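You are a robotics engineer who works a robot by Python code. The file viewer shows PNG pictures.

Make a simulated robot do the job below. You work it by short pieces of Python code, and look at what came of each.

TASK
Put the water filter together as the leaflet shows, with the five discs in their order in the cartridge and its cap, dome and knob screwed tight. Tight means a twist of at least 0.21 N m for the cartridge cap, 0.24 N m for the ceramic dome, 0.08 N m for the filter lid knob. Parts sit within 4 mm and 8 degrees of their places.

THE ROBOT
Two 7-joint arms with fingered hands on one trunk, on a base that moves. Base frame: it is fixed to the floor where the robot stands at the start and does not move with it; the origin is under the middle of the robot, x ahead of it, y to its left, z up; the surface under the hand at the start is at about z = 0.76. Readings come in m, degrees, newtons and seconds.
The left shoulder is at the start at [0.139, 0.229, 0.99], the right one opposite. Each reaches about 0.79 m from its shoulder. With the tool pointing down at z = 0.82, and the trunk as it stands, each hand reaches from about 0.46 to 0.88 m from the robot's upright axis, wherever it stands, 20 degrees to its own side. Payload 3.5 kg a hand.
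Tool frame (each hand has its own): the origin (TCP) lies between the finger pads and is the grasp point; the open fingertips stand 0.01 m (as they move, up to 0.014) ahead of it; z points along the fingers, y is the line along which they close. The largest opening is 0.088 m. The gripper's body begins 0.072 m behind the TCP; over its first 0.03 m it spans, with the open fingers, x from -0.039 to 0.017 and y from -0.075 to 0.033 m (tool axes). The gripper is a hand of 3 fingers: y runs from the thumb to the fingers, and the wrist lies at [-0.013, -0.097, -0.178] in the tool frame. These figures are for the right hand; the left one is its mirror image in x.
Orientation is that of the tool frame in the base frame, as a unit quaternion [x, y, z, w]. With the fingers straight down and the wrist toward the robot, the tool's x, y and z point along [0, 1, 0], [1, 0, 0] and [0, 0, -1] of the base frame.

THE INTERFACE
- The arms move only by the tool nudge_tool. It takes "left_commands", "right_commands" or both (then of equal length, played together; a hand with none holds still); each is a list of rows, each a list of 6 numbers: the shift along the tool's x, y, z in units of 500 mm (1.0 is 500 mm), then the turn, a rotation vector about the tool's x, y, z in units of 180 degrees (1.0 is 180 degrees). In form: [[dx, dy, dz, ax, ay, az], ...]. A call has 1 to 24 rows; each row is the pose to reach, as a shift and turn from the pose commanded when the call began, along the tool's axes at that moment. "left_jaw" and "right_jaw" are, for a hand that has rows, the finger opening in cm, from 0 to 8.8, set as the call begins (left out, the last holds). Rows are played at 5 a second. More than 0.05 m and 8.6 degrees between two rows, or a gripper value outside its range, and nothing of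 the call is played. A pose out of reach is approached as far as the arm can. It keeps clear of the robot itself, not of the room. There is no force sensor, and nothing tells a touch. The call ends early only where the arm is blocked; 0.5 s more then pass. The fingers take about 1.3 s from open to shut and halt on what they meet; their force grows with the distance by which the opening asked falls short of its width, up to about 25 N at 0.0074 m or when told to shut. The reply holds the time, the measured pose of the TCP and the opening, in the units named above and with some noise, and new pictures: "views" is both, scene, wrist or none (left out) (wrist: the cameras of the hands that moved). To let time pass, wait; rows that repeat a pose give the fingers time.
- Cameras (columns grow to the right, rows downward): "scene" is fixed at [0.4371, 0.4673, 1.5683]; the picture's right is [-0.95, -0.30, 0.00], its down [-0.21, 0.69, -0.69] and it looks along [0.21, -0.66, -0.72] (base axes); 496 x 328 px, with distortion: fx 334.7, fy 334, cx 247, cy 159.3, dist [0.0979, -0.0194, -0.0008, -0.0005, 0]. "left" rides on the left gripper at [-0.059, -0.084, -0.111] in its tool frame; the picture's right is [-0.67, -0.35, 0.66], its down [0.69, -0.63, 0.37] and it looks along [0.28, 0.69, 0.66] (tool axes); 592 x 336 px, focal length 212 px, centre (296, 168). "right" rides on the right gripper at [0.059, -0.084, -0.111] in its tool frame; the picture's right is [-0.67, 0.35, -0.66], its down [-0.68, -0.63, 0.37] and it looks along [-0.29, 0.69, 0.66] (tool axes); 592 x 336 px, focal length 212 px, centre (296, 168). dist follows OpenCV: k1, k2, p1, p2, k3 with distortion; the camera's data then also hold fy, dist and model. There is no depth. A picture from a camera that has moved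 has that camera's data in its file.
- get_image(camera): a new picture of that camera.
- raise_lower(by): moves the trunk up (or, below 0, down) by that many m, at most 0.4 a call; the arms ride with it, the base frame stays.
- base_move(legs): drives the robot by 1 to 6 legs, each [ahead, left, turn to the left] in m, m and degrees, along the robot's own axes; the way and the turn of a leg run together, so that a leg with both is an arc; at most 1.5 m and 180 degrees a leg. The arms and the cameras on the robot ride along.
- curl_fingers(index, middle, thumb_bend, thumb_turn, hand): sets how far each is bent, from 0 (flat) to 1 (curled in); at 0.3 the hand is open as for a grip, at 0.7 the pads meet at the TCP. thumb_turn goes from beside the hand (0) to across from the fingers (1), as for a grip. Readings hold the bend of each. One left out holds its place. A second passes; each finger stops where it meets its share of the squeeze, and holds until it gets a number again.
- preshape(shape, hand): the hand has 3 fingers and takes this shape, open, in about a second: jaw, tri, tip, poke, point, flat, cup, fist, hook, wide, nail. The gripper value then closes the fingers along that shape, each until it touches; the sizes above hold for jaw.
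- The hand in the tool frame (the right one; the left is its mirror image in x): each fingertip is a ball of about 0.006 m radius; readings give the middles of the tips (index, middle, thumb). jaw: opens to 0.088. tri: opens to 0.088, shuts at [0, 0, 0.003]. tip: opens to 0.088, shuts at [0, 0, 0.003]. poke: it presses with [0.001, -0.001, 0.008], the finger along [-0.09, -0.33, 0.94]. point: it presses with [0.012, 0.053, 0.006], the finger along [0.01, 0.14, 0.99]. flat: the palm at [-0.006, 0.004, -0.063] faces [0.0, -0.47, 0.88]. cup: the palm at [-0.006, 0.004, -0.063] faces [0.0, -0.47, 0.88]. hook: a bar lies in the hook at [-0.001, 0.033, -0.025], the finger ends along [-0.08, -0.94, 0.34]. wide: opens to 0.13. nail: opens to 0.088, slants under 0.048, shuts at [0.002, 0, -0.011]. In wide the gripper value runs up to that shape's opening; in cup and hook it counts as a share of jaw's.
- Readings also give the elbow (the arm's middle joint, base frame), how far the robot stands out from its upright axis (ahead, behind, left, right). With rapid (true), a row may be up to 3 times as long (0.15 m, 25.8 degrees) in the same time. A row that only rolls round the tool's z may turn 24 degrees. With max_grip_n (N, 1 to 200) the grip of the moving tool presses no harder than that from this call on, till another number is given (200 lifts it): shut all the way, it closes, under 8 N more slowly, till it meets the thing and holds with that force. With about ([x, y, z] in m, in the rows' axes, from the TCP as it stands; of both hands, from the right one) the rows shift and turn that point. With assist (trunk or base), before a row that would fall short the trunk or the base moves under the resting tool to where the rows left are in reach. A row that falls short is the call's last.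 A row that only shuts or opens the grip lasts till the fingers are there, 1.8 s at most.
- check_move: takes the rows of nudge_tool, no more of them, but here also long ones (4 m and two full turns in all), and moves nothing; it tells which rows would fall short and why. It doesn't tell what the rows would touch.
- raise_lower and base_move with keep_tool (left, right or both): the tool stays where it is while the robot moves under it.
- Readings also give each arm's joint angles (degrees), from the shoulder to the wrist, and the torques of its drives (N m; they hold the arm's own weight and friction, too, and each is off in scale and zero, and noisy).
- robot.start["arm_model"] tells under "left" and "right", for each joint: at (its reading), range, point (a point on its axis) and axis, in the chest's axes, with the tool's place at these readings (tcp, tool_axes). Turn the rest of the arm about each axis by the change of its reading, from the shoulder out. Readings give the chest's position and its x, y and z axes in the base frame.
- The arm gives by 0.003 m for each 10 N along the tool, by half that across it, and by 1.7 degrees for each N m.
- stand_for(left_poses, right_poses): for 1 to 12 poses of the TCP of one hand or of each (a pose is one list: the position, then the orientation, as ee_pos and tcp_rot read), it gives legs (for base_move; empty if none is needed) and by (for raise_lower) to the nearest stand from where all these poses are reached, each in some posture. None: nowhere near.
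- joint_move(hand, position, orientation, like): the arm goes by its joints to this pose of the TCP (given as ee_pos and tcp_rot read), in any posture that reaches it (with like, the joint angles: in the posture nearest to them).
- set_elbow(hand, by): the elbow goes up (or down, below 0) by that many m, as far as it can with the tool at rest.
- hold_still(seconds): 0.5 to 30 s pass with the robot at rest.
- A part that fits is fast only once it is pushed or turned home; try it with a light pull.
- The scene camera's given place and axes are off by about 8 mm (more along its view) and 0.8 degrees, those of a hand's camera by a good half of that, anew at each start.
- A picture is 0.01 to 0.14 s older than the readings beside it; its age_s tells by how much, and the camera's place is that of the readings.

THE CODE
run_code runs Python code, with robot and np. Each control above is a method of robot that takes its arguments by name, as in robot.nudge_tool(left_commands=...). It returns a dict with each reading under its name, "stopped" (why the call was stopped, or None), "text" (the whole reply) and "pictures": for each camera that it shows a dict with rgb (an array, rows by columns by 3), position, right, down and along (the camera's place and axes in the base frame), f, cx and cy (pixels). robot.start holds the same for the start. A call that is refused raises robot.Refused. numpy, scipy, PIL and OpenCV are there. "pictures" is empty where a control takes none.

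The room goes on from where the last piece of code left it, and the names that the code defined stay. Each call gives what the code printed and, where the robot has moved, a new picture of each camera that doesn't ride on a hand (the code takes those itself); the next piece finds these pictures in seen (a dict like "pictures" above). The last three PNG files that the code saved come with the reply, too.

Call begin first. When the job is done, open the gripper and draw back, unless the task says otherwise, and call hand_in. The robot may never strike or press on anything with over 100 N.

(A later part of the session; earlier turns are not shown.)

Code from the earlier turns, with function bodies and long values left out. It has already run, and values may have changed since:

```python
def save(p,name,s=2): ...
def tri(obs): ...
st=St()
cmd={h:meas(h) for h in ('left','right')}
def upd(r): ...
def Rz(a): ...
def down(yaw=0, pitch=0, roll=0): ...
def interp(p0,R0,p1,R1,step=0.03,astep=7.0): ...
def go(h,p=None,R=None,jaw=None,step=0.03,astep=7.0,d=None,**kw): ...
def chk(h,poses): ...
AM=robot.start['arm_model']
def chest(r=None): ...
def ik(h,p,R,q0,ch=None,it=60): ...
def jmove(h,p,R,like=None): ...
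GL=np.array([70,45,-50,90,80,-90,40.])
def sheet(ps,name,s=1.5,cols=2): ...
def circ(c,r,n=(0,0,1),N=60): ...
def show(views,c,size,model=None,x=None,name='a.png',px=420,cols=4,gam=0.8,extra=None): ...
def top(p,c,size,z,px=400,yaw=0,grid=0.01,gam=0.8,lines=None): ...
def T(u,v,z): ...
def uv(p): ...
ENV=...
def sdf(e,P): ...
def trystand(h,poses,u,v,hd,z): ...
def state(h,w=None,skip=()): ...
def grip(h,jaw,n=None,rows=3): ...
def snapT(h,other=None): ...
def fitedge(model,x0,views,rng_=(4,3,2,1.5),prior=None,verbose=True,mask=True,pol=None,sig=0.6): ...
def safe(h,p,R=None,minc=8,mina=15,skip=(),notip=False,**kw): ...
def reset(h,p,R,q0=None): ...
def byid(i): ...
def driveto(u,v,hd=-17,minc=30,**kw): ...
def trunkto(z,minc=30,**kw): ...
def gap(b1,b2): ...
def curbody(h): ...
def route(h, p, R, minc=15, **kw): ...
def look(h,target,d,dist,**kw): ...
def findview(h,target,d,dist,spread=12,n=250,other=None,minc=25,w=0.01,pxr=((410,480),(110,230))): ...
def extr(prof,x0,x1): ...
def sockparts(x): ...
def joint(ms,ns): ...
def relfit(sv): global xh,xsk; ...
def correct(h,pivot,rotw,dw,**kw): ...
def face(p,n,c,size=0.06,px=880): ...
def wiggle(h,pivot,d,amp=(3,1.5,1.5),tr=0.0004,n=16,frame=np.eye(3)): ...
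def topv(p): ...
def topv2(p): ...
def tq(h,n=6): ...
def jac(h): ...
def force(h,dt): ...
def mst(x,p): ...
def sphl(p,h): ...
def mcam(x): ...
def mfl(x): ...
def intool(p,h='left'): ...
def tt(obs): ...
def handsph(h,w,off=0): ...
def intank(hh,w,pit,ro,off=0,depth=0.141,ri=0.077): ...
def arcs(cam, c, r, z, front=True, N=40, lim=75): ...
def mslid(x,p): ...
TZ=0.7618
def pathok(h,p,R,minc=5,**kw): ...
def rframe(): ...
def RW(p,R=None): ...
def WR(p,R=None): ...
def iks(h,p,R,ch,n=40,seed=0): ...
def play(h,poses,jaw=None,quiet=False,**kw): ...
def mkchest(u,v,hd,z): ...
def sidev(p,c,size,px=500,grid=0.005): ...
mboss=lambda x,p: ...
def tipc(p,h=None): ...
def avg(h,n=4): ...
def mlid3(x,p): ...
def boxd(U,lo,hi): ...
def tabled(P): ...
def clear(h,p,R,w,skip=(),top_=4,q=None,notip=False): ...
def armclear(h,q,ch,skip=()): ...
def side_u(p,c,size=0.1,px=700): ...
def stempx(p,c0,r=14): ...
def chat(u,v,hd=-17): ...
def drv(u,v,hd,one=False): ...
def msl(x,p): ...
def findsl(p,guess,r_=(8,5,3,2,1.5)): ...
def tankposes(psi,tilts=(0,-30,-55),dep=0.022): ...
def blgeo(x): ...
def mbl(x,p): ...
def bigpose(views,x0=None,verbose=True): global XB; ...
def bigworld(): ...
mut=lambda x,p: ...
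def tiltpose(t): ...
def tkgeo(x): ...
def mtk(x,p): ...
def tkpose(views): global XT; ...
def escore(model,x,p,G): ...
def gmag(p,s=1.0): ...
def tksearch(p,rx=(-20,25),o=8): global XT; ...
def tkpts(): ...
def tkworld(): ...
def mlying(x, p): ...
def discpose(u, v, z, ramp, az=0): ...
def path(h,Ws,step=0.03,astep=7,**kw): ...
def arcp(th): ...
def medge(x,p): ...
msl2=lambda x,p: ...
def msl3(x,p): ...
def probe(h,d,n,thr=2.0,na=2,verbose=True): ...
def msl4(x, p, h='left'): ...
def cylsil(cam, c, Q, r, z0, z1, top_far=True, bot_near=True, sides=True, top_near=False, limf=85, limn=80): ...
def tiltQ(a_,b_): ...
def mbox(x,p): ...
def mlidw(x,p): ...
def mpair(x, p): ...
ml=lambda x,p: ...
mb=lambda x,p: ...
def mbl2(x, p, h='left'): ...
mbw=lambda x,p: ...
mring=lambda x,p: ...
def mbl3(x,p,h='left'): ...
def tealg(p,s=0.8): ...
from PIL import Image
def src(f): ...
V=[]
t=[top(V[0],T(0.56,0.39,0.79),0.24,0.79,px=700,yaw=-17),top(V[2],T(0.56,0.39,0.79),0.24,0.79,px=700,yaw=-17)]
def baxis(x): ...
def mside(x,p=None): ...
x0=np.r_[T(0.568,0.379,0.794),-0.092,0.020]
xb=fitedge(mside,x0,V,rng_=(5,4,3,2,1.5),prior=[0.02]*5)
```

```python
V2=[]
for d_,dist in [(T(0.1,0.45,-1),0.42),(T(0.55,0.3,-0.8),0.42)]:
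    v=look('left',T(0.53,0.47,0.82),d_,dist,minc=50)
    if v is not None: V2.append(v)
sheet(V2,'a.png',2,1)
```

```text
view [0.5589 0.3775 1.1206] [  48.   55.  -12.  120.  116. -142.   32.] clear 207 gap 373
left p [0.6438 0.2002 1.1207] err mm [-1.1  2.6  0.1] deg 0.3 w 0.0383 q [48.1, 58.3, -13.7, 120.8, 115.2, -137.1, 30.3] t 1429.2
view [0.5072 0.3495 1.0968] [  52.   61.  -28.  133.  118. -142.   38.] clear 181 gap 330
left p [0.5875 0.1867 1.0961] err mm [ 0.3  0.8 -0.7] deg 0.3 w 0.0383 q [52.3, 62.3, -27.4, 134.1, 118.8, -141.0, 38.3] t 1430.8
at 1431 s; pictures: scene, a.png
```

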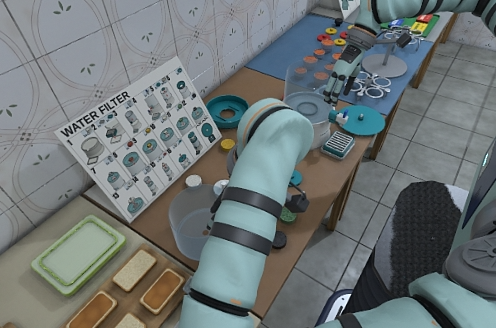

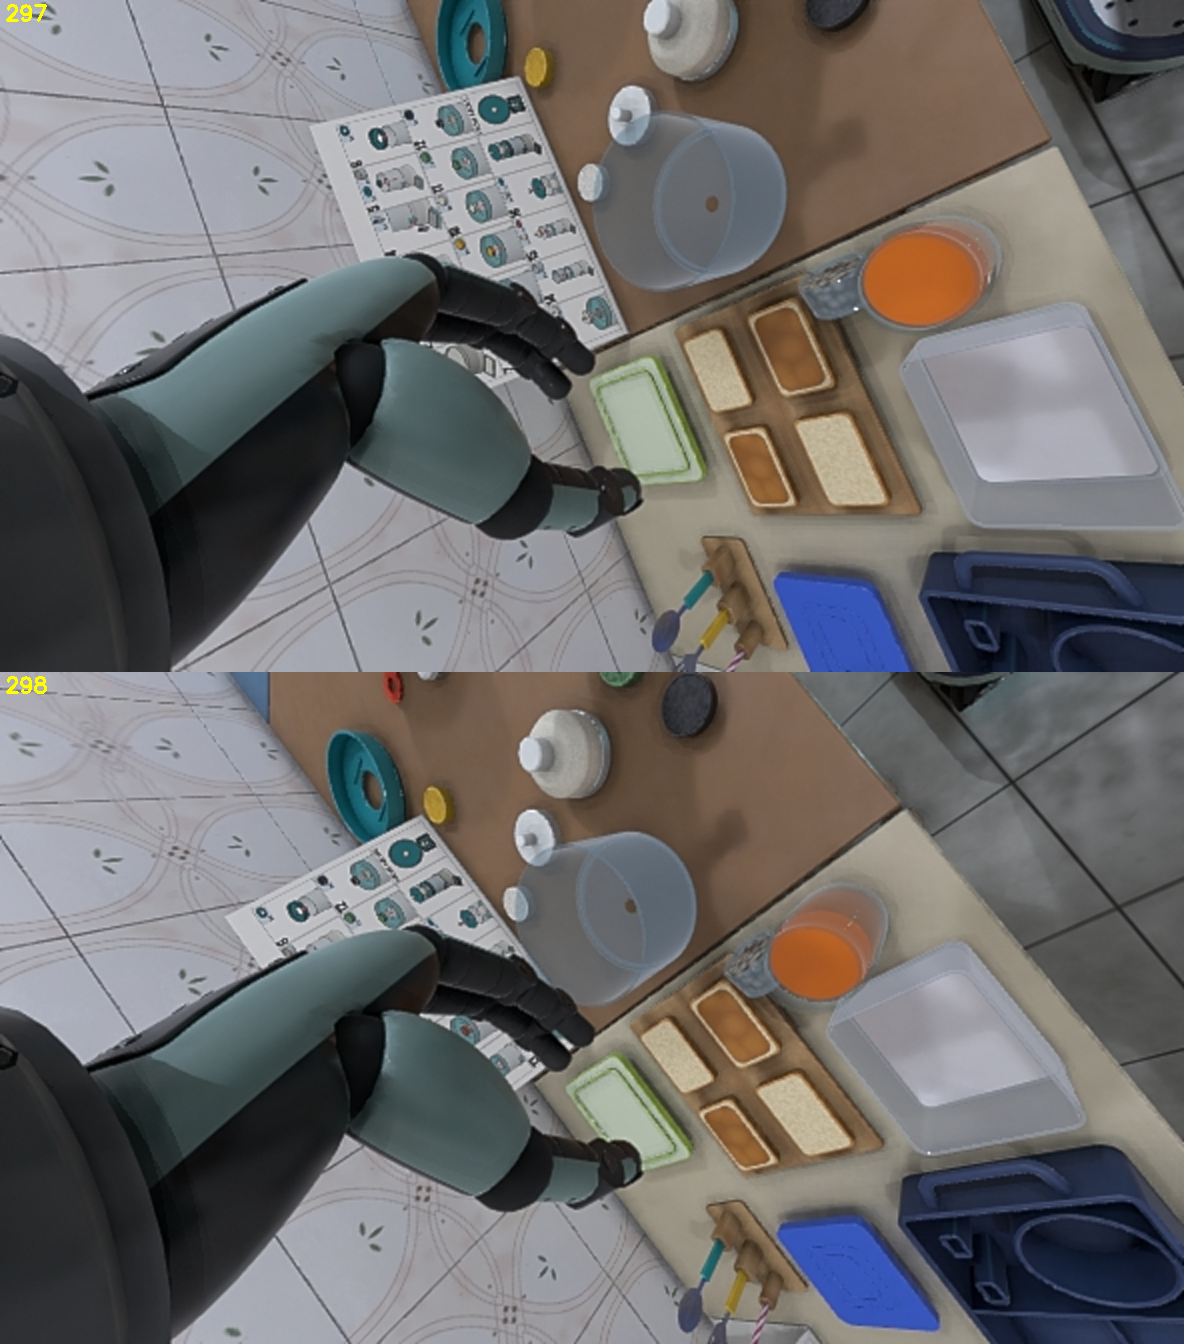

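```python
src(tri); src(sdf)
def t2(a,b): 
    r=tri([(V2[0],a[0]/2,a[1]/2),(V2[1],b[0]/2,(b[1]-672)/2)]); return r
for n,a,b in [('tub far right',(905,365),(830,1025)),('tub near right',(1083,305),(962,943)),('tub far left',(975,525),(925,1152)),('bag corner',(922,592),(903,1205)),('bottle top',(922,276),(816,962))]:
    r=t2(a,b); print(n,r, uv(r[0] if isinstance(r,tuple) else r))
```

```text
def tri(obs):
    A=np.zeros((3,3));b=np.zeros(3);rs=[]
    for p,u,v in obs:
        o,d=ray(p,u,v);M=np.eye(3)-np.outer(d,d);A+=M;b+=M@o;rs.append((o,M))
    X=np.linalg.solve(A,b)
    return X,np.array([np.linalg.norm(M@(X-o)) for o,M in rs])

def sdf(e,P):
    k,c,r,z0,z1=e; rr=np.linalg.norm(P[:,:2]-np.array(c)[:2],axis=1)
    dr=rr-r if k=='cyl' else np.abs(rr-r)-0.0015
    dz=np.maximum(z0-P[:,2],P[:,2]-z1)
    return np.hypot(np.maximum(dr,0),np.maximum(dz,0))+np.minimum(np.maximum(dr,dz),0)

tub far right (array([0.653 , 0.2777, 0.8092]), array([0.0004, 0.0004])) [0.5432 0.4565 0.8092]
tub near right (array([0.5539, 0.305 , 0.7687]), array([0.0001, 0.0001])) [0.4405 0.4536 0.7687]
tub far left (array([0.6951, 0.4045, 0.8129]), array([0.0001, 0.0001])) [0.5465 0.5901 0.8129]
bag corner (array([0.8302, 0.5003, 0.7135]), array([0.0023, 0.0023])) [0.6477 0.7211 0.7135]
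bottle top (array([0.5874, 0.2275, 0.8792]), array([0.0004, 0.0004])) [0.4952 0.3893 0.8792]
at 1431 s; pictures: none, as the robot has not moved
```

```python
ENV['boxes']=('cyl',T(0.55,0.78,0)[:2],0.17,TZ,0.90)
ENV['tub']=('cyl',T(0.49,0.525,0)[:2],0.088,TZ,0.815)
ENV['orange']=('cyl',T(0.502,0.388,0)[:2],0.039,TZ,0.895)
ENV['bread']=('cyl',T(0.665,0.41,0)[:2],0.058,TZ,0.792)
ENV['bread2']=('cyl',T(0.68,0.51,0)[:2],0.085,TZ,0.792)
CB=xb[:3].copy(); AB=baxis(xb)
def boxgrip(phi,rad=0.011,ax=-0.002):
    eu=np.array([0,0,1.])-AB*AB[2]; eu/=np.linalg.norm(eu); ex=np.cross(AB,-eu)
    er=eu*np.cos(np.radians(phi))+ex*np.sin(np.radians(phi))
    z_=-er; R=np.c_[np.cross(AB,z_),AB,z_]
    return CB+er*rad+AB*ax,R
for phi in (0,10,15,20,25,30):
    p_,R_=boxgrip(phi); q,e=ik('left',p_,R_,np.array(st.r['left_joint angles'],float),chest(),60)
    print(phi,uv(p_),clear('left',p_,R_,0.052,top_=5),armclear('left',q,chest()),q.round(),round(e,4),chk('left',[(p_-R_[:,2]*0.12,R_),(p_,R_)])[:60])
print(AM['left']['range'])
```

```text
0 [0.5692 0.3836 0.8019] [(14, 'orange', 'knuckle'), (21, 'table', 'tip'), (27, 'tub', 'thumb'), (30, 'bread', 'tip'), (41, 'upper', 'finger')] (55, 'orange') [  34.   24.   16.   46.  114. -127.  -62.] 0.0 every row is in reach
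left fingertips at the last pose, as n
10 [0.5711 0.3835 0.8018] [(21, 'table', 'tip'), (26, 'orange', 'knuckle'), (28, 'bread', 'thumb'), (33, 'tub', 'thumb'), (38, 'upper', 'finger')] (64, 'boxes') [  48.   28.   11.   19.  112. -128.  -67.] 0.0002 every row is in reach
left fingertips at the last pose, as n
15 [0.5721 0.3834 0.8016] [(21, 'table', 'tip'), (25, 'bread', 'thumb'), (27, 'orange', 'tip'), (36, 'tub', 'thumb'), (36, 'upper', 'finger')] (68, 'boxes') [  55.   27.   42.    6.   75. -128.  -73.] 0.0132 left hand would fall short: row 1, 2 (row 1: the arm is stre
20 [0.573  0.3833 0.8013] [(20, 'table', 'tip'), (23, 'bread', 'thumb'), (28, 'orange', 'tip'), (33, 'upper', 'finger'), (39, 'tub', 'thumb')] (69, 'boxes') [  55.   28.   41.    4.   74. -129.  -70.] 0.0269 left hand would fall short: row 1, 2 (row 1: the arm is stre
25 [0.5739 0.3831 0.801 ] [(20, 'table', 'tip'), (21, 'bread', 'thumb'), (29, 'orange', 'tip'), (31, 'upper', 'finger'), (38, 'bread2', 'thumb')] (71, 'boxes') [  56.   28.   38.    2.   74. -128.  -68.] 0.0402 left hand would fall short: row 1, 2 (row 1: the arm is stre
30 [0.5747 0.3829 0.8006] [(18, 'bread', 'thumb'), (20, 'table', 'tip'), (29, 'upper', 'finger'), (30, 'orange', 'tip'), (35, 'bread2', 'thumb')] (71, 'boxes') [  56.   28.   37.    2.   73. -130.  -65.] 0.0546 left hand would fall short: row 1, 2 (row 1: the arm is stre
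[[-66.0, 170.0], [-23.0, 147.0], [-147.0, 147.0], [2.0, 144.0], [-164.0, 164.0], [-164.0, 164.0], [-172.0, 172.0]]
at 1431 s; pictures: scene
```

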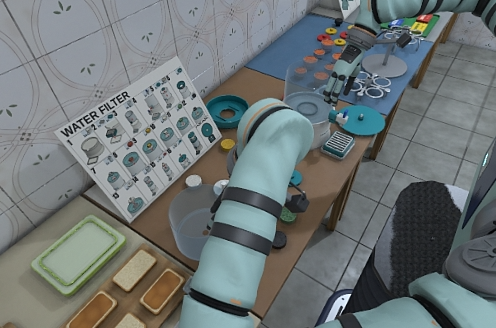

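```python
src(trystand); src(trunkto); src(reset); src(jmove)
pg,Rg=boxgrip(8)
for u_,v_,z_ in [(0.135,0.12,1.22),(0.135,0.18,1.22),(0.135,0.24,1.22),(0.135,0.18,1.16),(0.135,0.12,1.16)]:
    print(u_,v_,z_,trystand('left',[(pg-Rg[:,2]*0.14,Rg),(pg,Rg)],u_,v_,-17,z_))
```

```text
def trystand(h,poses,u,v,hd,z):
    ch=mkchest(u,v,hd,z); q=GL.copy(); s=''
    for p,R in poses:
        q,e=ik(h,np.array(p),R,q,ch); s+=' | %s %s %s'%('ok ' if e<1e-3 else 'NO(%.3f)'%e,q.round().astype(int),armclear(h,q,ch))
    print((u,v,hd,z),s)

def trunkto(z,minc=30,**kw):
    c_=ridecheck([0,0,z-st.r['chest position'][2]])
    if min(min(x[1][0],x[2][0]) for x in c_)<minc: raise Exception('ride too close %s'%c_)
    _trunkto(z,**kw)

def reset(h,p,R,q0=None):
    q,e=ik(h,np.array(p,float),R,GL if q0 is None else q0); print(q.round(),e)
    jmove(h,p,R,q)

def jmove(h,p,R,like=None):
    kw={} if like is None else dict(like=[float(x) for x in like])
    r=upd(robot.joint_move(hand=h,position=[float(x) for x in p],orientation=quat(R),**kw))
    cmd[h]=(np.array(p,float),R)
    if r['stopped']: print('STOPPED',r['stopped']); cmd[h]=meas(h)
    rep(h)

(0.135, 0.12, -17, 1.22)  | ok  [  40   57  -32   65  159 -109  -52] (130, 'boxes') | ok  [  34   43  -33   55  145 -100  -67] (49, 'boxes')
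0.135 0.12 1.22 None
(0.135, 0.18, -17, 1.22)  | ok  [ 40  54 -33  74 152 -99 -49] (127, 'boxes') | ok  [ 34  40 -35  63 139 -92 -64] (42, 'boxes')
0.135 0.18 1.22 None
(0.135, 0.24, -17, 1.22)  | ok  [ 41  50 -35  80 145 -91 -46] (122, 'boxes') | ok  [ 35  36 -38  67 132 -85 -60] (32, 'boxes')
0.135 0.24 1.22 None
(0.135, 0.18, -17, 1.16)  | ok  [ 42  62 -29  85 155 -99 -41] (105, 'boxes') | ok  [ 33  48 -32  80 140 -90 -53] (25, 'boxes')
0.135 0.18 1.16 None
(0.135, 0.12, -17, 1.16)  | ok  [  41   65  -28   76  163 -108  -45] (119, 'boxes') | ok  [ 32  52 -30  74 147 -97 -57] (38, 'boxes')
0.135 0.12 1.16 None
at 1431 s; pictures: none, as the robot has not moved
```

```python
driveto(0.133,0.13)
ph=pg-Rg[:,2]*0.15
print(route('left',ph,Rg,jaw=5.4))
state('left')
b=snapT('left'); save(b,'b.png',2)
```

```text
None [0.1656, 0.0871, -17.7] [0.433, 0.257, 0.542, 0.568]
robot [  0.133   0.132 -17.7  ]
left p [0.6932 0.2432 0.9414] err mm [-0.7  0.5  0.4] deg 0.2 w 0.0536 q [34.2, 39.1, 2.7, 66.2, 147.7, -138.9, -25.7] t 1436.3
True
clear [(67, 'orange', 'tip'), (106, 'upper', 'tip'), (111, 'tub', 'tip'), (127, 'boxes', 'cam')] arm (118, 'boxes') elbow [0.3504 0.5404 1.0385] chest z 1.2213
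at 1437 s; pictures: scene, b.png
```

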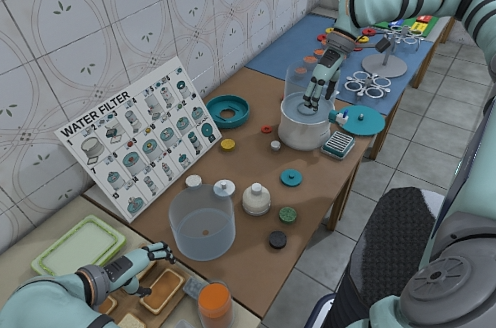

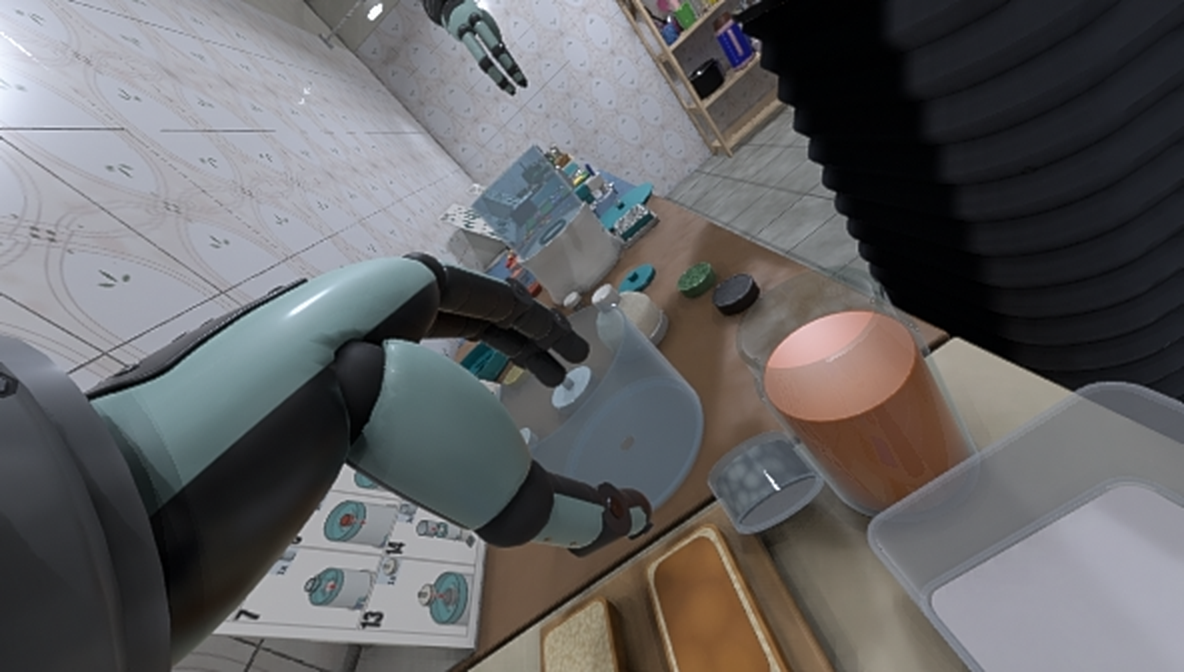

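```python
G0=T(0.500,0.388,0)
show([b,V2[1],V[2]],np.r_[G0[:2],0.85],0.2,mside,xb,name='a.png',px=600,cols=3,extra=[circ(G0+[0,0,0.879],0.034),circ(G0+[0,0,0.91],0.037),circ(G0+[0,0,0.763],0.037)])
```

```text
at 1437 s; pictures: a.png
```

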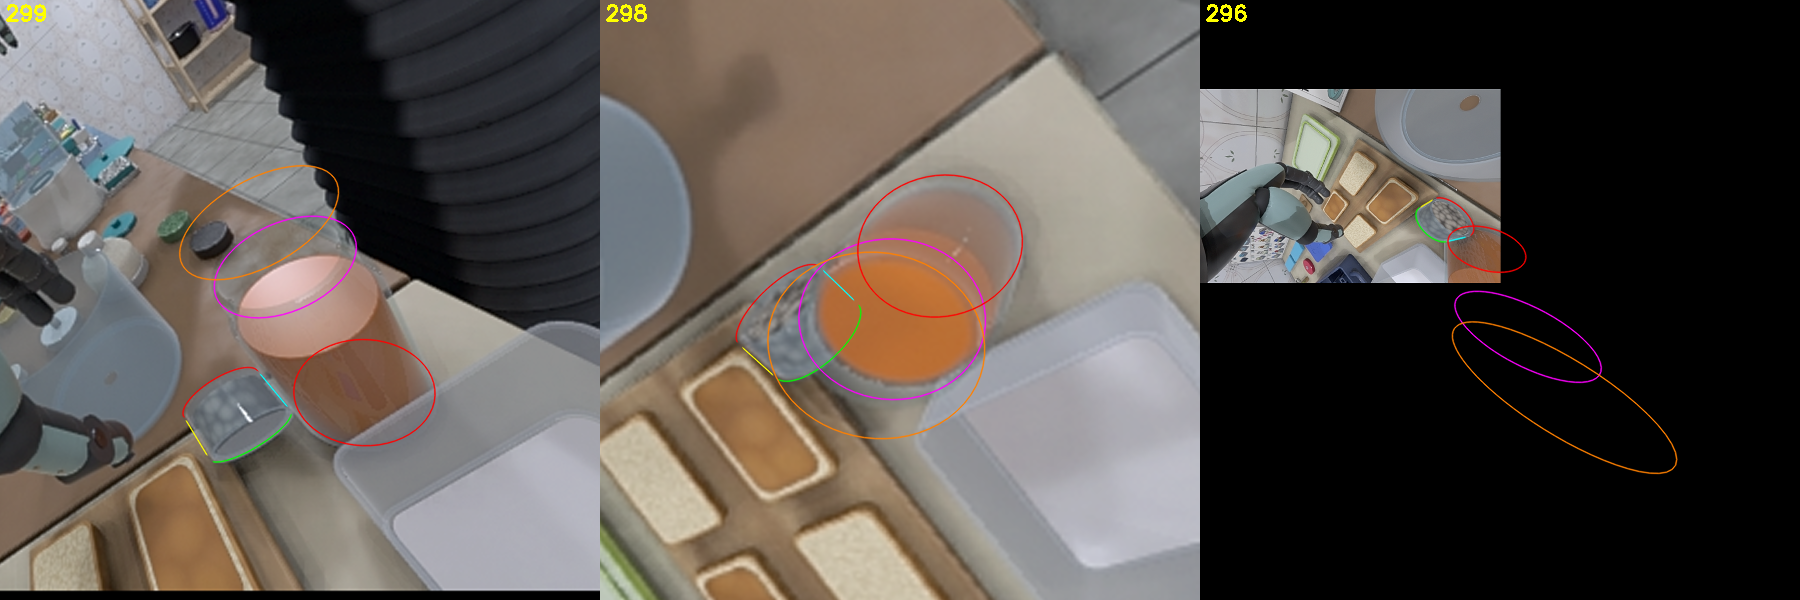

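```python
print(safe('left',pg-Rg[:,2]*0.04,Rg,step=0.015,minc=15))
b=snapT('left')
xb2=fitedge(mside,xb,[b],rng_=(3,2,1.5),prior=[0.003,0.003,0.001,0.003,0.003]); print(uv(xb2[:3]),xb2[3:]*1000)
show([b],xb[:3],0.12,mside,xb,name='a.png',px=800)
state('left')
```

```text
left p [0.6673 0.2114 0.8402] err mm [-0.2  0.1  1.2] deg 0.2 w 0.0536 q [29.6, 26.0, 8.4, 60.8, 127.8, -134.5, -40.5] t 1438.8
True
fit [ 0.6542  0.1965  0.7925 -0.09    0.0201] [(81, 0.18)]
[0.5682 0.3791 0.7925] [-90.0163  20.064 ]
clear [(26, 'orange', 'tip'), (37, 'tub', 'tip'), (41, 'bread', 'tip'), (47, 'upper', 'finger')] arm (64, 'boxes') elbow [0.3329 0.4869 0.9933] chest z 1.2231
at 1439 s; pictures: scene, a.png
```

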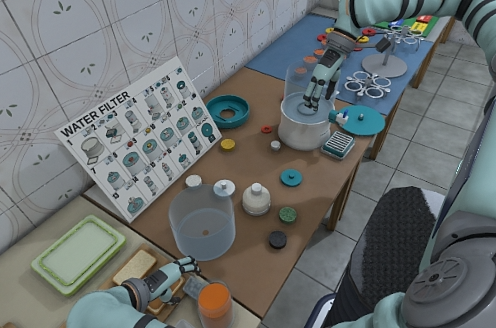

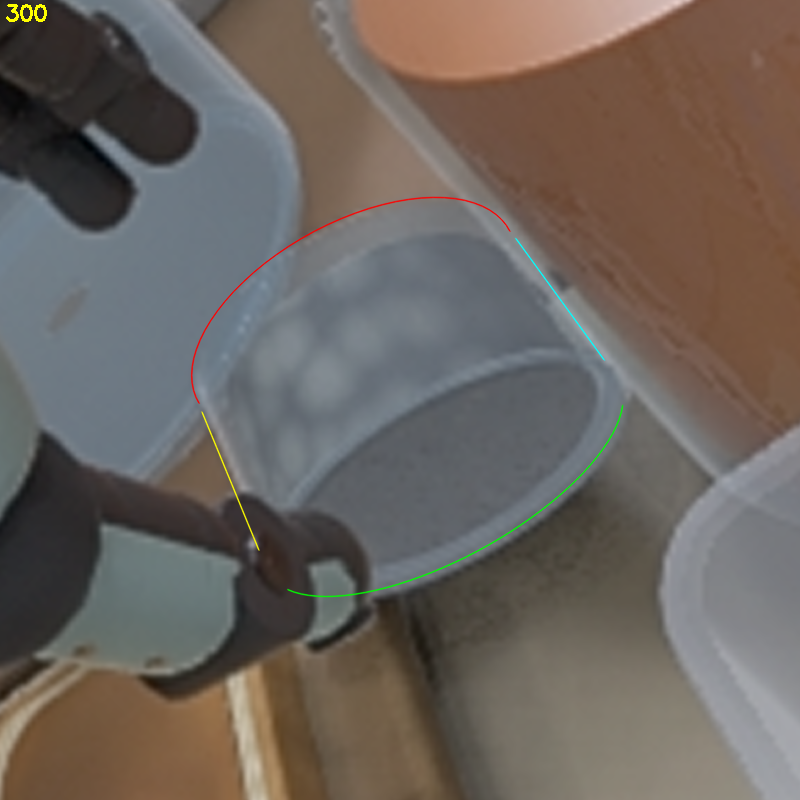

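```python
CB=(xb2[:3]+xb[:3])/2
pg,Rg=boxgrip(8,rad=0.015,ax=-0.0025)
print(safe('left',pg,Rg,step=0.01,minc=12))
grip('left',3.6); grip('left',2.8); grip('left',2.3); grip('left',1.7)
b=snapT('left'); show([b],xb[:3],0.12,mside,xb,name='a.png',px=800)
```

```text
left p [0.6574 0.2019 0.8061] err mm [-1.4 -0.3  0.6] deg 0.1 w 0.0536 q [29.3, 22.7, 9.8, 56.2, 120.7, -131.3, -47.9] t 1440.4
True
left p [0.6576 0.2021 0.8065] err mm [-1.2 -0.1  1. ] deg 0.2 w 0.0353 q [29.3, 22.7, 9.8, 56.4, 120.7, -131.3, -47.8] t 1441.9
   tips [[-0.007, 0.0225, 0.0034], [0.008, 0.024, 0.0025], [0.0001, -0.0242, 0.0021]] bend [0.54, 0.54, 0.54, 1.0]
left p [0.6577 0.2021 0.8065] err mm [-1.1 -0.1  1. ] deg 0.2 w 0.0276 q [29.3, 22.7, 9.8, 56.4, 120.7, -131.3, -47.8] t 1443.3
   tips [[-0.0074, 0.0207, 0.0038], [0.0068, 0.0207, 0.0035], [0.0001, -0.0217, 0.003]] bend [0.56, 0.57, 0.57, 1.0]
left p [0.6575 0.2021 0.8063] err mm [-1.3 -0.1  0.8] deg 0.2 w 0.0243 q [29.3, 22.7, 9.8, 56.4, 120.7, -131.3, -47.9] t 1444.4
   tips [[-0.0076, 0.018, 0.0024], [0.0078, 0.018, 0.0032], [0.0003, -0.0182, 0.0016]] bend [0.59, 0.59, 0.59, 1.0]
left p [0.6583 0.2013 0.8061] err mm [-0.5 -0.9  0.6] deg 0.2 w 0.0204 q [29.3, 22.7, 9.8, 56.4, 120.7, -131.3, -47.8] t 1445.5
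   tips [[-0.0085, 0.0175, 0.003], [0.007, 0.0169, 0.0027], [0.0003, -0.0182, 0.0016]] bend [0.6, 0.6, 0.6, 1.0]
at 1446 s; pictures: scene, a.png
```

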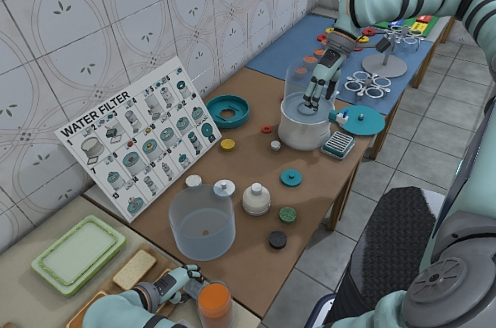

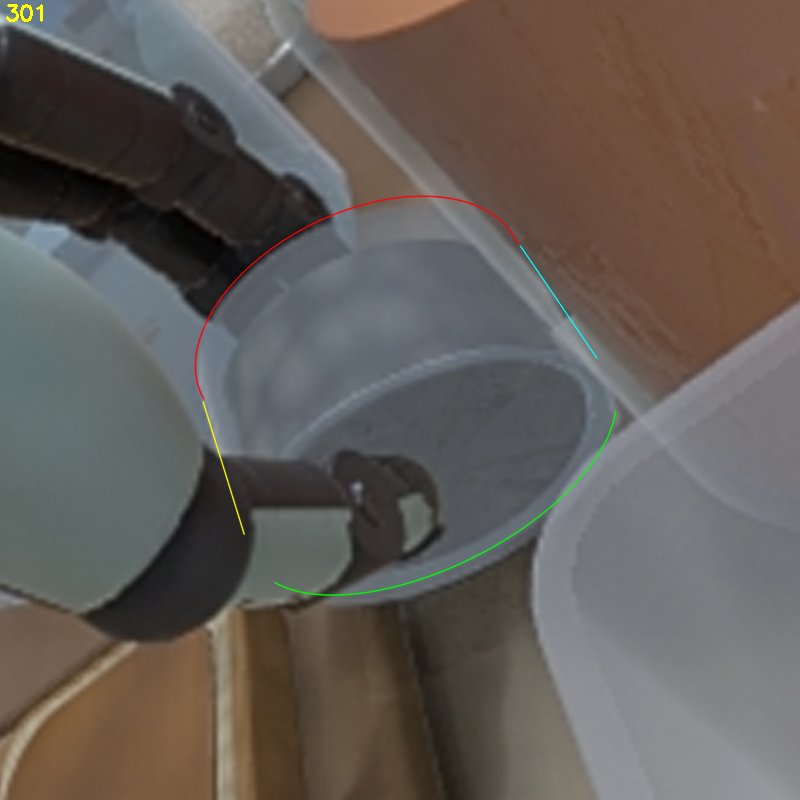

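```python
grip('left',1.35)
go('left',d=T(0.002,0,0.012),step=0.004)
robot.hold_still(seconds=1.5)
b=snapT('left'); x1=xb2.copy(); x1[:3]+=T(0.002,0,0.012)
x1=fitedge(mside,x1,[b],rng_=(4,3,2,1.5),prior=[0.003,0.003,0.003,0.01,0.01]); print(uv(x1[:3]),x1[3:]*1000)
show([b],x1[:3],0.12,mside,x1,name='a.png',px=800); print(st.r['left_grip_width'])
```

```text
left p [0.6582 0.2014 0.806 ] err mm [-0.6 -0.8  0.5] deg 0.2 w 0.019 q [29.3, 22.7, 9.8, 56.4, 120.7, -131.3, -47.8] t 1447.1
   tips [[-0.0071, 0.0171, 0.0036], [0.007, 0.0169, 0.0027], [0.0, -0.0178, 0.0021]] bend [0.59, 0.6, 0.6, 1.0]
left p [0.6584 0.201  0.816 ] err mm [-2.3 -0.6 -1.5] deg 0.2 w 0.0191 q [29.3, 22.7, 10.7, 58.7, 122.3, -133.6, -44.2] t 1448.3
fit [ 0.6533  0.1921  0.7995 -0.0864  0.0288] [(56, 0.27)]
[0.5686 0.3747 0.7995] [-86.439   28.7804]
0.0192
at 1450 s; pictures: scene, a.png
```

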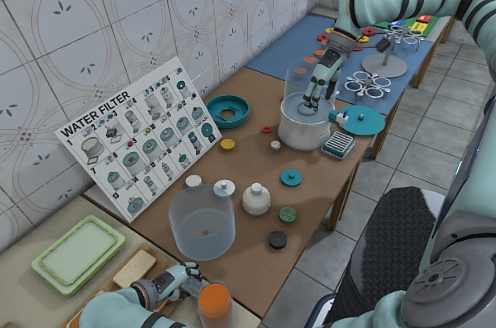

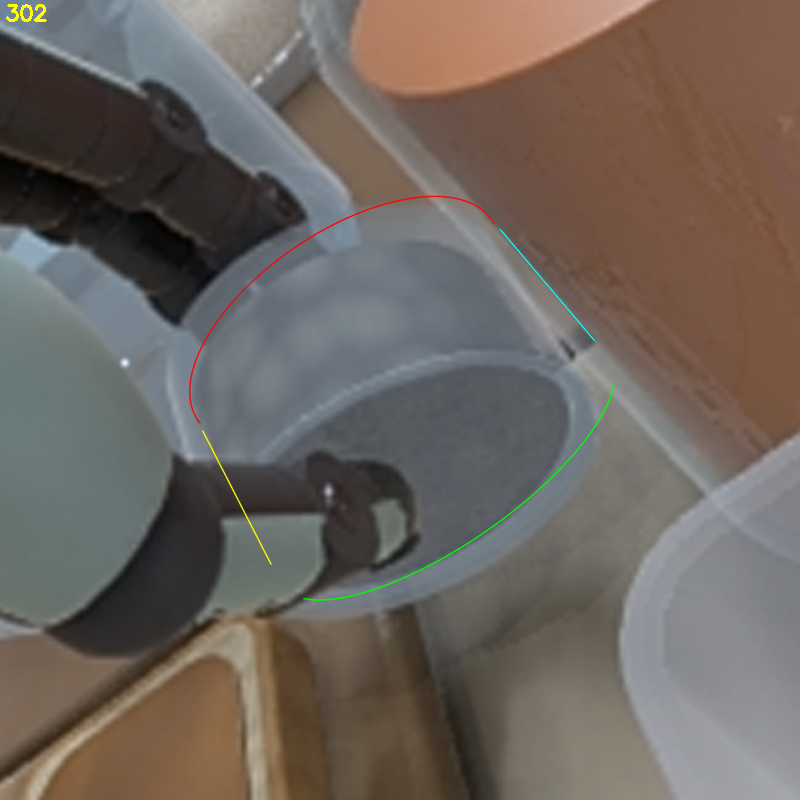

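```python
b0=b
go('left',d=T(0.010,-0.004,0.025),step=0.008)
b1=snapT('left'); upd(robot.hold_still(seconds=4)); b2=snapT('left'); print(st.r['left_grip_width'])
def tcrop(p,box=(230,130,420,320),s=3): 
    return np.array(Image.fromarray(p['rgb']).crop(box).resize(((box[2]-box[0])*s,(box[3]-box[1])*s),Image.LANCZOS))
Image.fromarray(np.hstack([tcrop(x) for x in (b0,b1,b2)])).save('a.png')
```

```text
left p [0.6687 0.1932 0.8424] err mm [-0.4 -1.7 -0.1] deg 0.2 w 0.0192 q [30.5, 24.2, 8.7, 61.6, 125.8, -134.0, -39.3] t 1451.4
0.0196
at 1456 s; pictures: scene, a.png
```

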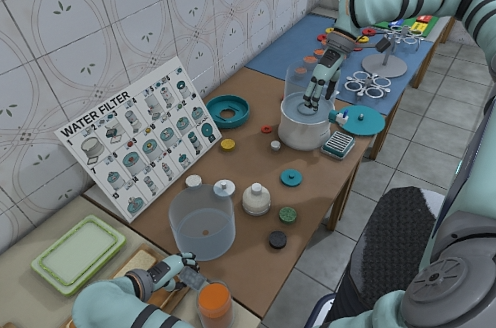

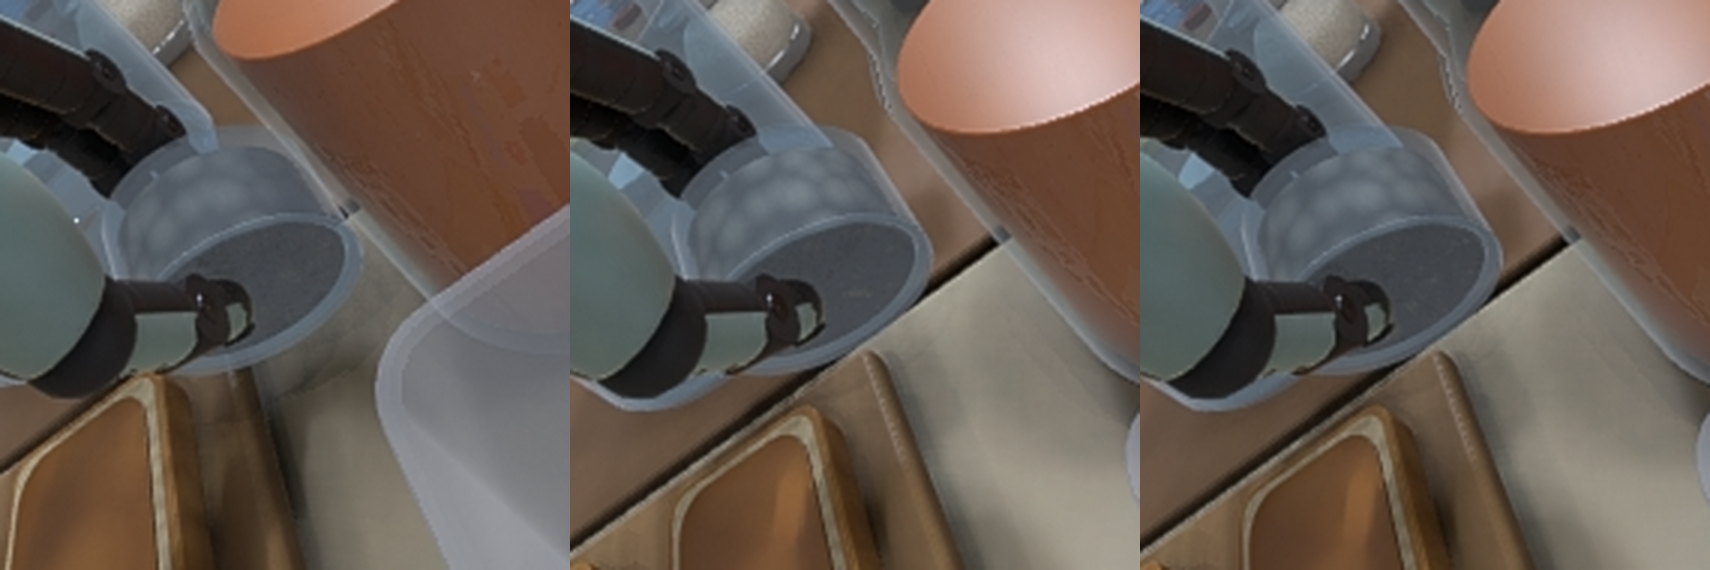

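```python
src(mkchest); print(GL)
res=[]
for u_ in (0.66,0.70,0.74):
  for v_ in (-0.06,-0.03,0.0):
    for yaw in (-30,-17,-5):
        R_=down(yaw,48,0); p_=T(u_,v_,TZ+0.039)
        c_=clear('left',p_,R_,0.06,top_=2,skip=('table',))
        res.append((c_[0][0],u_,v_,yaw,c_))
for r in sorted(res,key=lambda r:-r[0])[:6]: print(r)
print(clear('left',T(0.7,-0.03,TZ+0.039),down(-17,48,0),0.06), clear('left',T(0.7,-0.03,TZ+0.039),down(-17,48,0),0.03))
for vb in (-0.05,-0.15,-0.25):
    for zb in (1.22,1.14):
        trystand('left',[(T(0.70,-0.03,0.96),down(-17,48,0)),(T(0.70,-0.03,TZ+0.039),down(-17,48,0))],0.10,vb,-17,zb)
```

```text
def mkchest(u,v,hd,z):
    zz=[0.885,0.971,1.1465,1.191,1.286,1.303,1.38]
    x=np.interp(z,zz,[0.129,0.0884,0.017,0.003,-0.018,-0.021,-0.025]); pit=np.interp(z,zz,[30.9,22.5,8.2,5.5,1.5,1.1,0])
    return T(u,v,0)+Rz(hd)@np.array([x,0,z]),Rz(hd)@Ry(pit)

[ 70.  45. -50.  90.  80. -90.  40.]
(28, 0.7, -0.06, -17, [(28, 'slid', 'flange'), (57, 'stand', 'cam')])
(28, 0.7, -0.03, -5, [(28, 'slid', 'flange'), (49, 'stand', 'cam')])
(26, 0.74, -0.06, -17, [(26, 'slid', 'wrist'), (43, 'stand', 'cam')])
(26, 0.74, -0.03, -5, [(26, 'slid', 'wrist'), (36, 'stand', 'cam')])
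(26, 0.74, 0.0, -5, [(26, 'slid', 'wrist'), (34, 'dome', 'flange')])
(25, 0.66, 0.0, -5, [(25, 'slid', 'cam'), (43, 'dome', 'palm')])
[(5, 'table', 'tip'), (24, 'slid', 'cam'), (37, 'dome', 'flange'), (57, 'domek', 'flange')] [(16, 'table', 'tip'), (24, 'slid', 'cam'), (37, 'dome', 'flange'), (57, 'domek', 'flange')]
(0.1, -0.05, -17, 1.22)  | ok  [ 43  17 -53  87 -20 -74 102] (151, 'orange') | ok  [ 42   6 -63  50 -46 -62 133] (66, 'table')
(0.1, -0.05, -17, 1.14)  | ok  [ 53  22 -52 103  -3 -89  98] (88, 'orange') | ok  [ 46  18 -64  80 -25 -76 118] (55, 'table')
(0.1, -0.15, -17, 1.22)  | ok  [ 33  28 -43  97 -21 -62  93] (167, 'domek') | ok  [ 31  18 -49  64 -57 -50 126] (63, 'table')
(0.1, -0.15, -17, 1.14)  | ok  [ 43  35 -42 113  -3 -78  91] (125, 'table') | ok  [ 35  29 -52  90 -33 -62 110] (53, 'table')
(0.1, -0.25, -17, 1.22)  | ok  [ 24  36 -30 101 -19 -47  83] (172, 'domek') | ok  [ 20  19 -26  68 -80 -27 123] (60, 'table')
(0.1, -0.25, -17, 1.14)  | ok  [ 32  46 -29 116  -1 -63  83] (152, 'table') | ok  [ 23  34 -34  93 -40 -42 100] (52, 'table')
at 1456 s; pictures: none, as the robot has not moved
```

```python
h='left'
print(safe(h,T(0.595,0.395,0.97),step=0.02,minc=20))
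b=snapT(h); print(st.r['left_grip_width'])
driveto(0.10,-0.10)
b1=snapT(h); print(st.r['left_grip_width'])
RS=down(-15,48,0); PS=T(0.70,-0.035,TZ+0.039)
print(chk(h,[(T(0.66,0.02,0.97),RS)]))
Image.fromarray(np.hstack([tcrop(x) for x in (b,b1)])).save('a.png')
```

```text
left p [0.6837 0.2037 0.9708] err mm [-0.8 -0.1  0.8] deg 0.2 w 0.0196 q [34.8, 37.3, 1.6, 74.4, 145.7, -134.8, -20.0] t 1458.2
True
0.0196
None [0.0647, -0.1255, -17.6] [0.554, 0.248, 0.48, 0.573]
robot [  0.099  -0.101 -17.6  ]
0.0191
left hand would fall short: row 1 (row 1: the arm would meet the robot's body; short by 0.007 m and 4.0 degrees; another posture of the arm reaches the last pose; with assist the robot looks for a place from which the rows are in reach)
left fingertips at the last pose, as now bent (base frame): [[0.649, -0.186, 0.98], [0.652, -0.172, 0.981], [0.627, -0.173, 0.955]]
at 1462 s; pictures: scene, a.png
```

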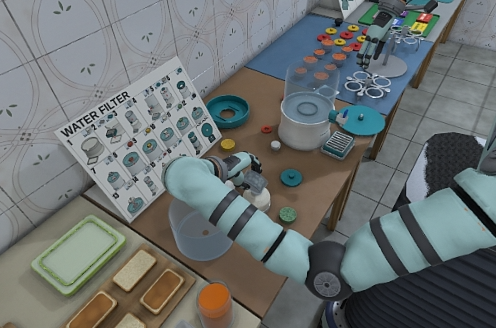

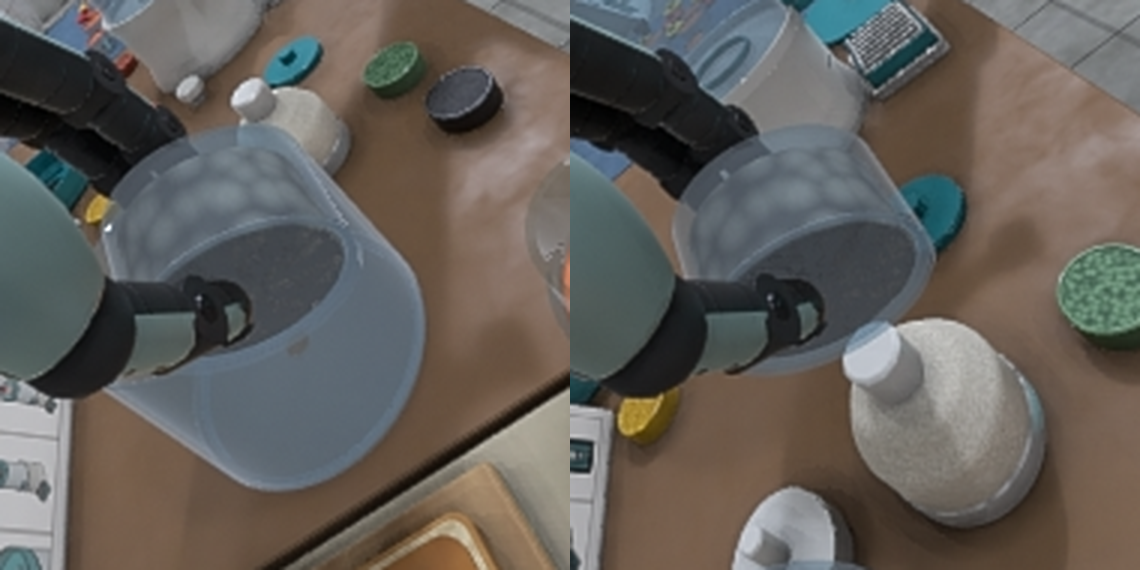

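```python
print(st.r['left_joint angles'])
opts={'A':[(T(0.68,0.0,0.96),down(-60,10,0)),(T(0.70,-0.035,0.94),down(-15,15,0)),(T(0.70,-0.035,0.92),RS),(PS,RS)],
'B':[(T(0.70,-0.02,0.95),down(-70,25,0)),(T(0.70,-0.035,0.93),RS),(PS,RS)],
'C':[(T(0.68,0.0,0.96),down(-40,5,0)),(T(0.70,-0.035,0.88),down(-15,10,0)),(T(0.70,-0.035,0.85),RS),(PS,RS)]}
for k,W in opts.items():
    print(k,chk(h,W).split('\n')[0][:250])
    q=np.array(st.r['left_joint angles'],float); pp=cmd[h]
    for w_ in W:
        for x_,X_ in interp(pp[0],pp[1],w_[0],w_[1],0.02,5): q,e=ik(h,x_,X_,q,chest(),15)
        pp=w_; print('   ',q.round(),round(e,4),armclear(h,q,chest()),clear(h,*w_,0.02,top_=1))
```

```text
[34.8, 37.3, 1.6, 74.5, 145.9, -134.8, -19.9]
A every row is in reach
    [ 40.   8.  -1.  87.  61. -94.   3.] 0.0 (181, 'upper') [(142, 'domek', 'tip')]
    [ 36.  -8.  -7.  86.   3. -81.  45.] 0.0 (161, 'lower') [(80, 'lower', 'cam')]
    [ 22.  -2. -21.  84. -49. -40.  73.] 0.0001 (149, 'dome') [(84, 'lower', 'cam')]
    [ 26.  -2. -26.  55. -85. -40. 120.] 0.0 (61, 'table') [(19, 'table', 'tip')]
B every row is in reach
    [ 39.   2.  10.  78.  70. -83. -26.] 0.0 (151, 'upper') [(150, 'domek', 'thumb')]
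    [ 18. -23.   1.  85. -50. -19.  37.] 0.0002 (163, 'slid') [(84, 'lower', 'cam')]
    [  24.   -9.  -11.   55. -106.  -30.  122.] 0.0 (61, 'table') [(19, 'table', 'tip')]
C every row is in reach
    [ 40.   7.  -7.  90.  45. -97.  29.] 0.0 (183, 'table') [(143, 'domek', 'tip')]
    [ 37.  -2. -15.  77.   8. -78.  53.] 0.0 (151, 'lower') [(71, 'lower', 'cam')]
    [ 25.   2. -29.  69. -65. -42. 101.] 0.0001 (99, 'slid') [(69, 'table', 'tip')]
    [ 28.   1. -32.  55. -77. -44. 121.] 0.0 (61, 'table') [(19, 'table', 'tip')]
at 1462 s; pictures: scene
```

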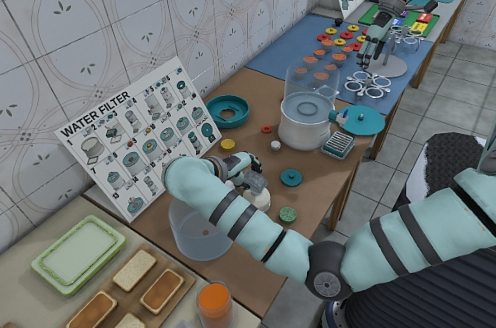

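```python
print(path(h,opts['C'][:3],step=0.025,astep=6))
b=snapT(h); print(st.r['left_grip_width']); state(h)
save(b,'b.png',2)
```

```text
left p [ 0.6592 -0.24    0.8495] err mm [ 0.  -1.9 -0.5] deg 0.2 w 0.0191 q [31.7, 12.0, -46.2, 70.3, -47.9, -56.5, 112.6] t 1467.6
True
0.0191
clear [(68, 'table', 'tip'), (73, 'dome', 'flange'), (73, 'slid', 'cam'), (74, 'stand', 'cam')] arm (102, 'dome') elbow [0.2982 0.1621 0.9662] chest z 1.2228
at 1468 s; pictures: scene, b.png
```

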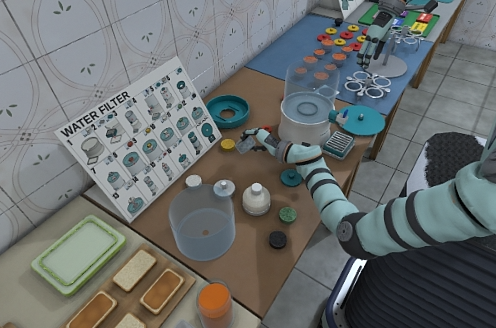

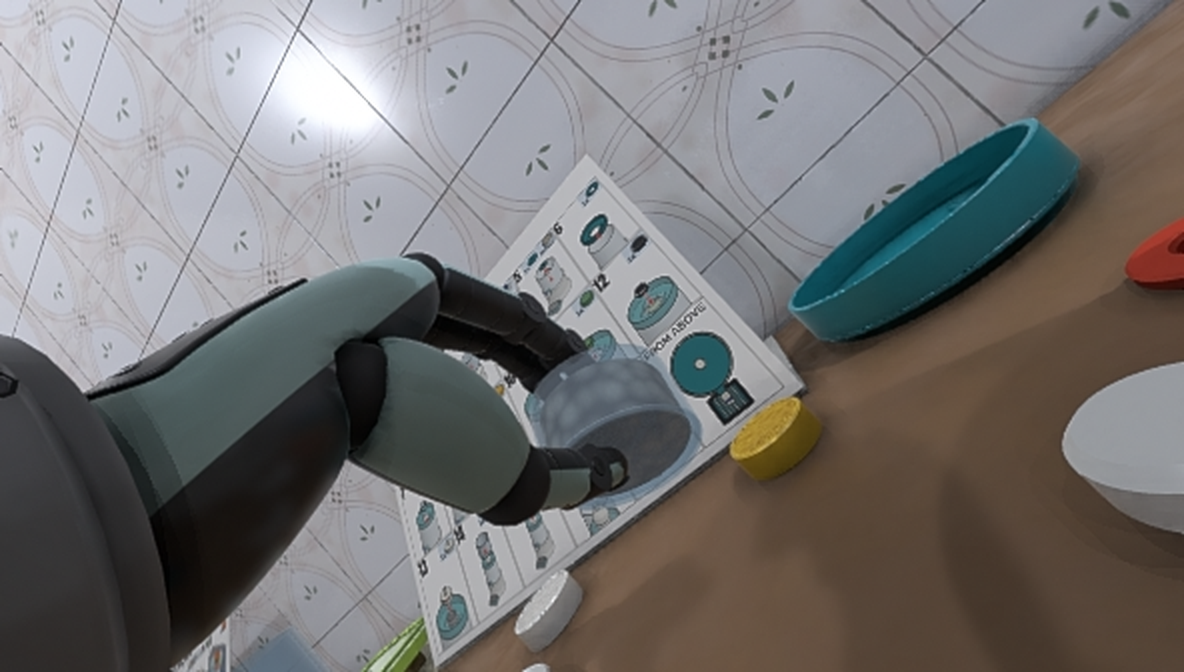

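```python
go(h,PS+[0,0,0.006],RS,step=0.01)
probe(h,[0,0,-0.0015],5,thr=1.5)
b0=snapT(h)
grip(h,2.2); grip(h,3.0); grip(h,3.8); grip(h,4.6)
b=snapT(h); Image.fromarray(np.hstack([tcrop(x) for x in (b0,b)])).save('a.png'); state(h)
```

```text
left p [ 0.6589 -0.2406  0.808 ] err mm [-0.3 -2.5  1.2] deg 0.1 w 0.0192 q [33.0, 8.9, -48.4, 57.8, -57.0, -55.1, 125.0] t 1469.6
  p [ 0.6598 -0.2402  0.8053] lag -1.0 F [-0.1 -0.1  0.3] w 0.0191
  p [ 0.6581 -0.241   0.8041] lag -0.7 F [ 0.9 -0.3  0. ] w 0.0191
  p [ 0.6589 -0.2396  0.8024] lag -0.9 F [-0.6  0.1  0.4] w 0.0191
  p [ 0.6594 -0.2413  0.8007] lag -1.1 F [ 0.3 -0.1 -0.3] w 0.0191
  p [ 0.6591 -0.2405  0.8002] lag -0.0 F [ 2.2 -1.  -5.8] w 0.0191
left p [ 0.6592 -0.2405  0.7997] err mm [ 0.  -2.4  0.4] deg 0.1 w 0.0231 q [33.4, 8.2, -48.8, 55.4, -58.4, -55.1, 127.3] t 1480.2
   tips [[-0.0059, 0.0187, 0.0042], [0.0082, 0.0192, 0.0031], [0.0013, -0.02, 0.0033]] bend [0.58, 0.58, 0.59, 1.0]
left p [ 0.6585 -0.2404  0.7987] err mm [-0.7 -2.3 -0.6] deg 0.1 w 0.0332 q [33.4, 8.2, -48.8, 55.3, -58.4, -55.0, 127.4] t 1481.4
   tips [[-0.0063, 0.0225, 0.0032], [0.0079, 0.0207, 0.0028], [0.0011, -0.0242, 0.002]] bend [0.55, 0.56, 0.54, 1.0]
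left p [ 0.6585 -0.2404  0.7987] err mm [-0.7 -2.3 -0.6] deg 0.1 w 0.0379 q [33.4, 8.2, -48.8, 55.3, -58.4, -55.0, 127.4] t 1482.8
   tips [[-0.0068, 0.025, 0.0031], [0.0081, 0.0247, 0.0032], [-0.0003, -0.0258, 0.0028]] bend [0.52, 0.53, 0.54, 1.0]
left p [ 0.6585 -0.2404  0.7986] err mm [-0.7 -2.3 -0.7] deg 0.1 w 0.0468 q [33.4, 8.2, -48.8, 55.3, -58.5, -55.1, 127.4] t 1484.0
   tips [[-0.0062, 0.0291, 0.0027], [0.0067, 0.0292, 0.0039], [-0.0007, -0.0309, 0.0014]] bend [0.49, 0.49, 0.49, 1.0]
clear [(8, 'table', 'tip'), (25, 'slid', 'cam'), (47, 'dome', 'flange'), (69, 'domek', 'flange')] arm (63, 'table') elbow [0.3068 0.1398 0.9682] chest z 1.2229
at 1485 s; pictures: scene, a.png
```

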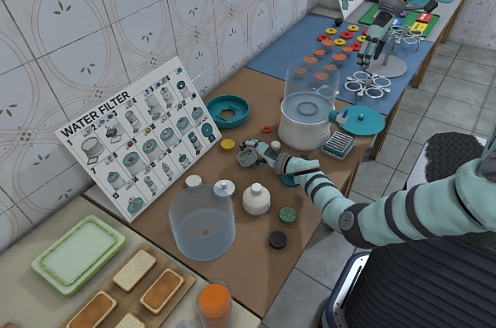

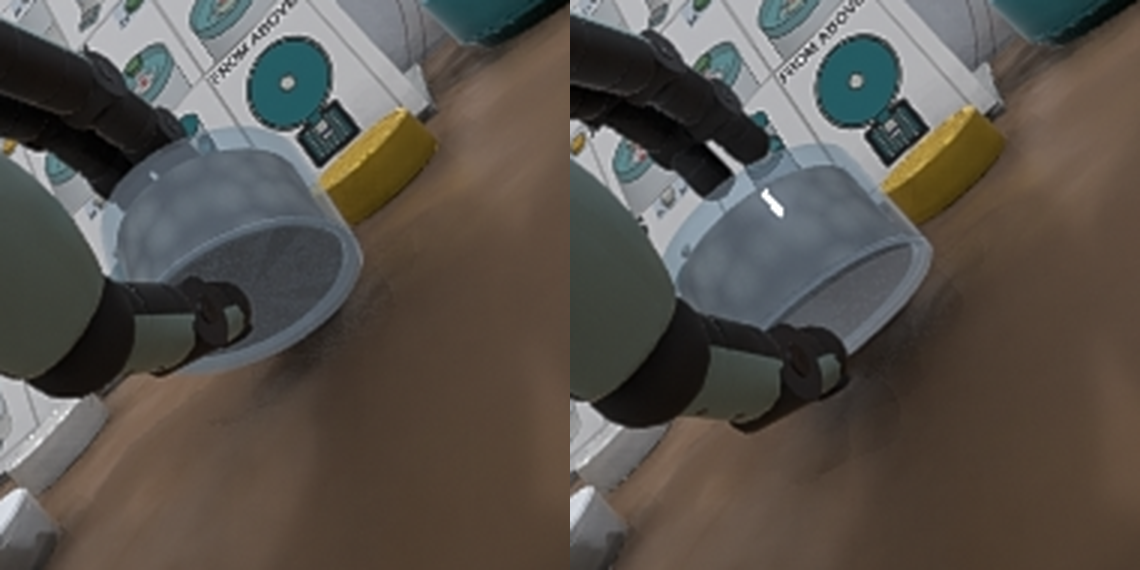

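```python
bk=-Rz(-15)@np.array([1,0,0.])
print(clear(h,cmd[h][0]+bk*0.03,RS,0.047))
go(h,d=bk*0.028,step=0.004)
b=snapT(h); Image.fromarray(np.hstack([tcrop(x) for x in (b,)])).save('a.png'); state(h)
```

```text
[(8, 'table', 'tip'), (26, 'slid', 'thumb'), (55, 'dome', 'flange'), (77, 'domek', 'flange')]
left p [ 0.6318 -0.2323  0.7987] err mm [-0.3 -1.4 -0.6] deg 0.1 w 0.0456 q [28.9, 10.3, -50.1, 63.7, -56.1, -58.3, 124.1] t 1486.3
clear [(8, 'table', 'tip'), (26, 'slid', 'flange'), (55, 'dome', 'flange'), (77, 'domek', 'flange')] arm (61, 'table') elbow [0.2855 0.1521 0.959 ] chest z 1.2224
at 1487 s; pictures: scene, a.png
```

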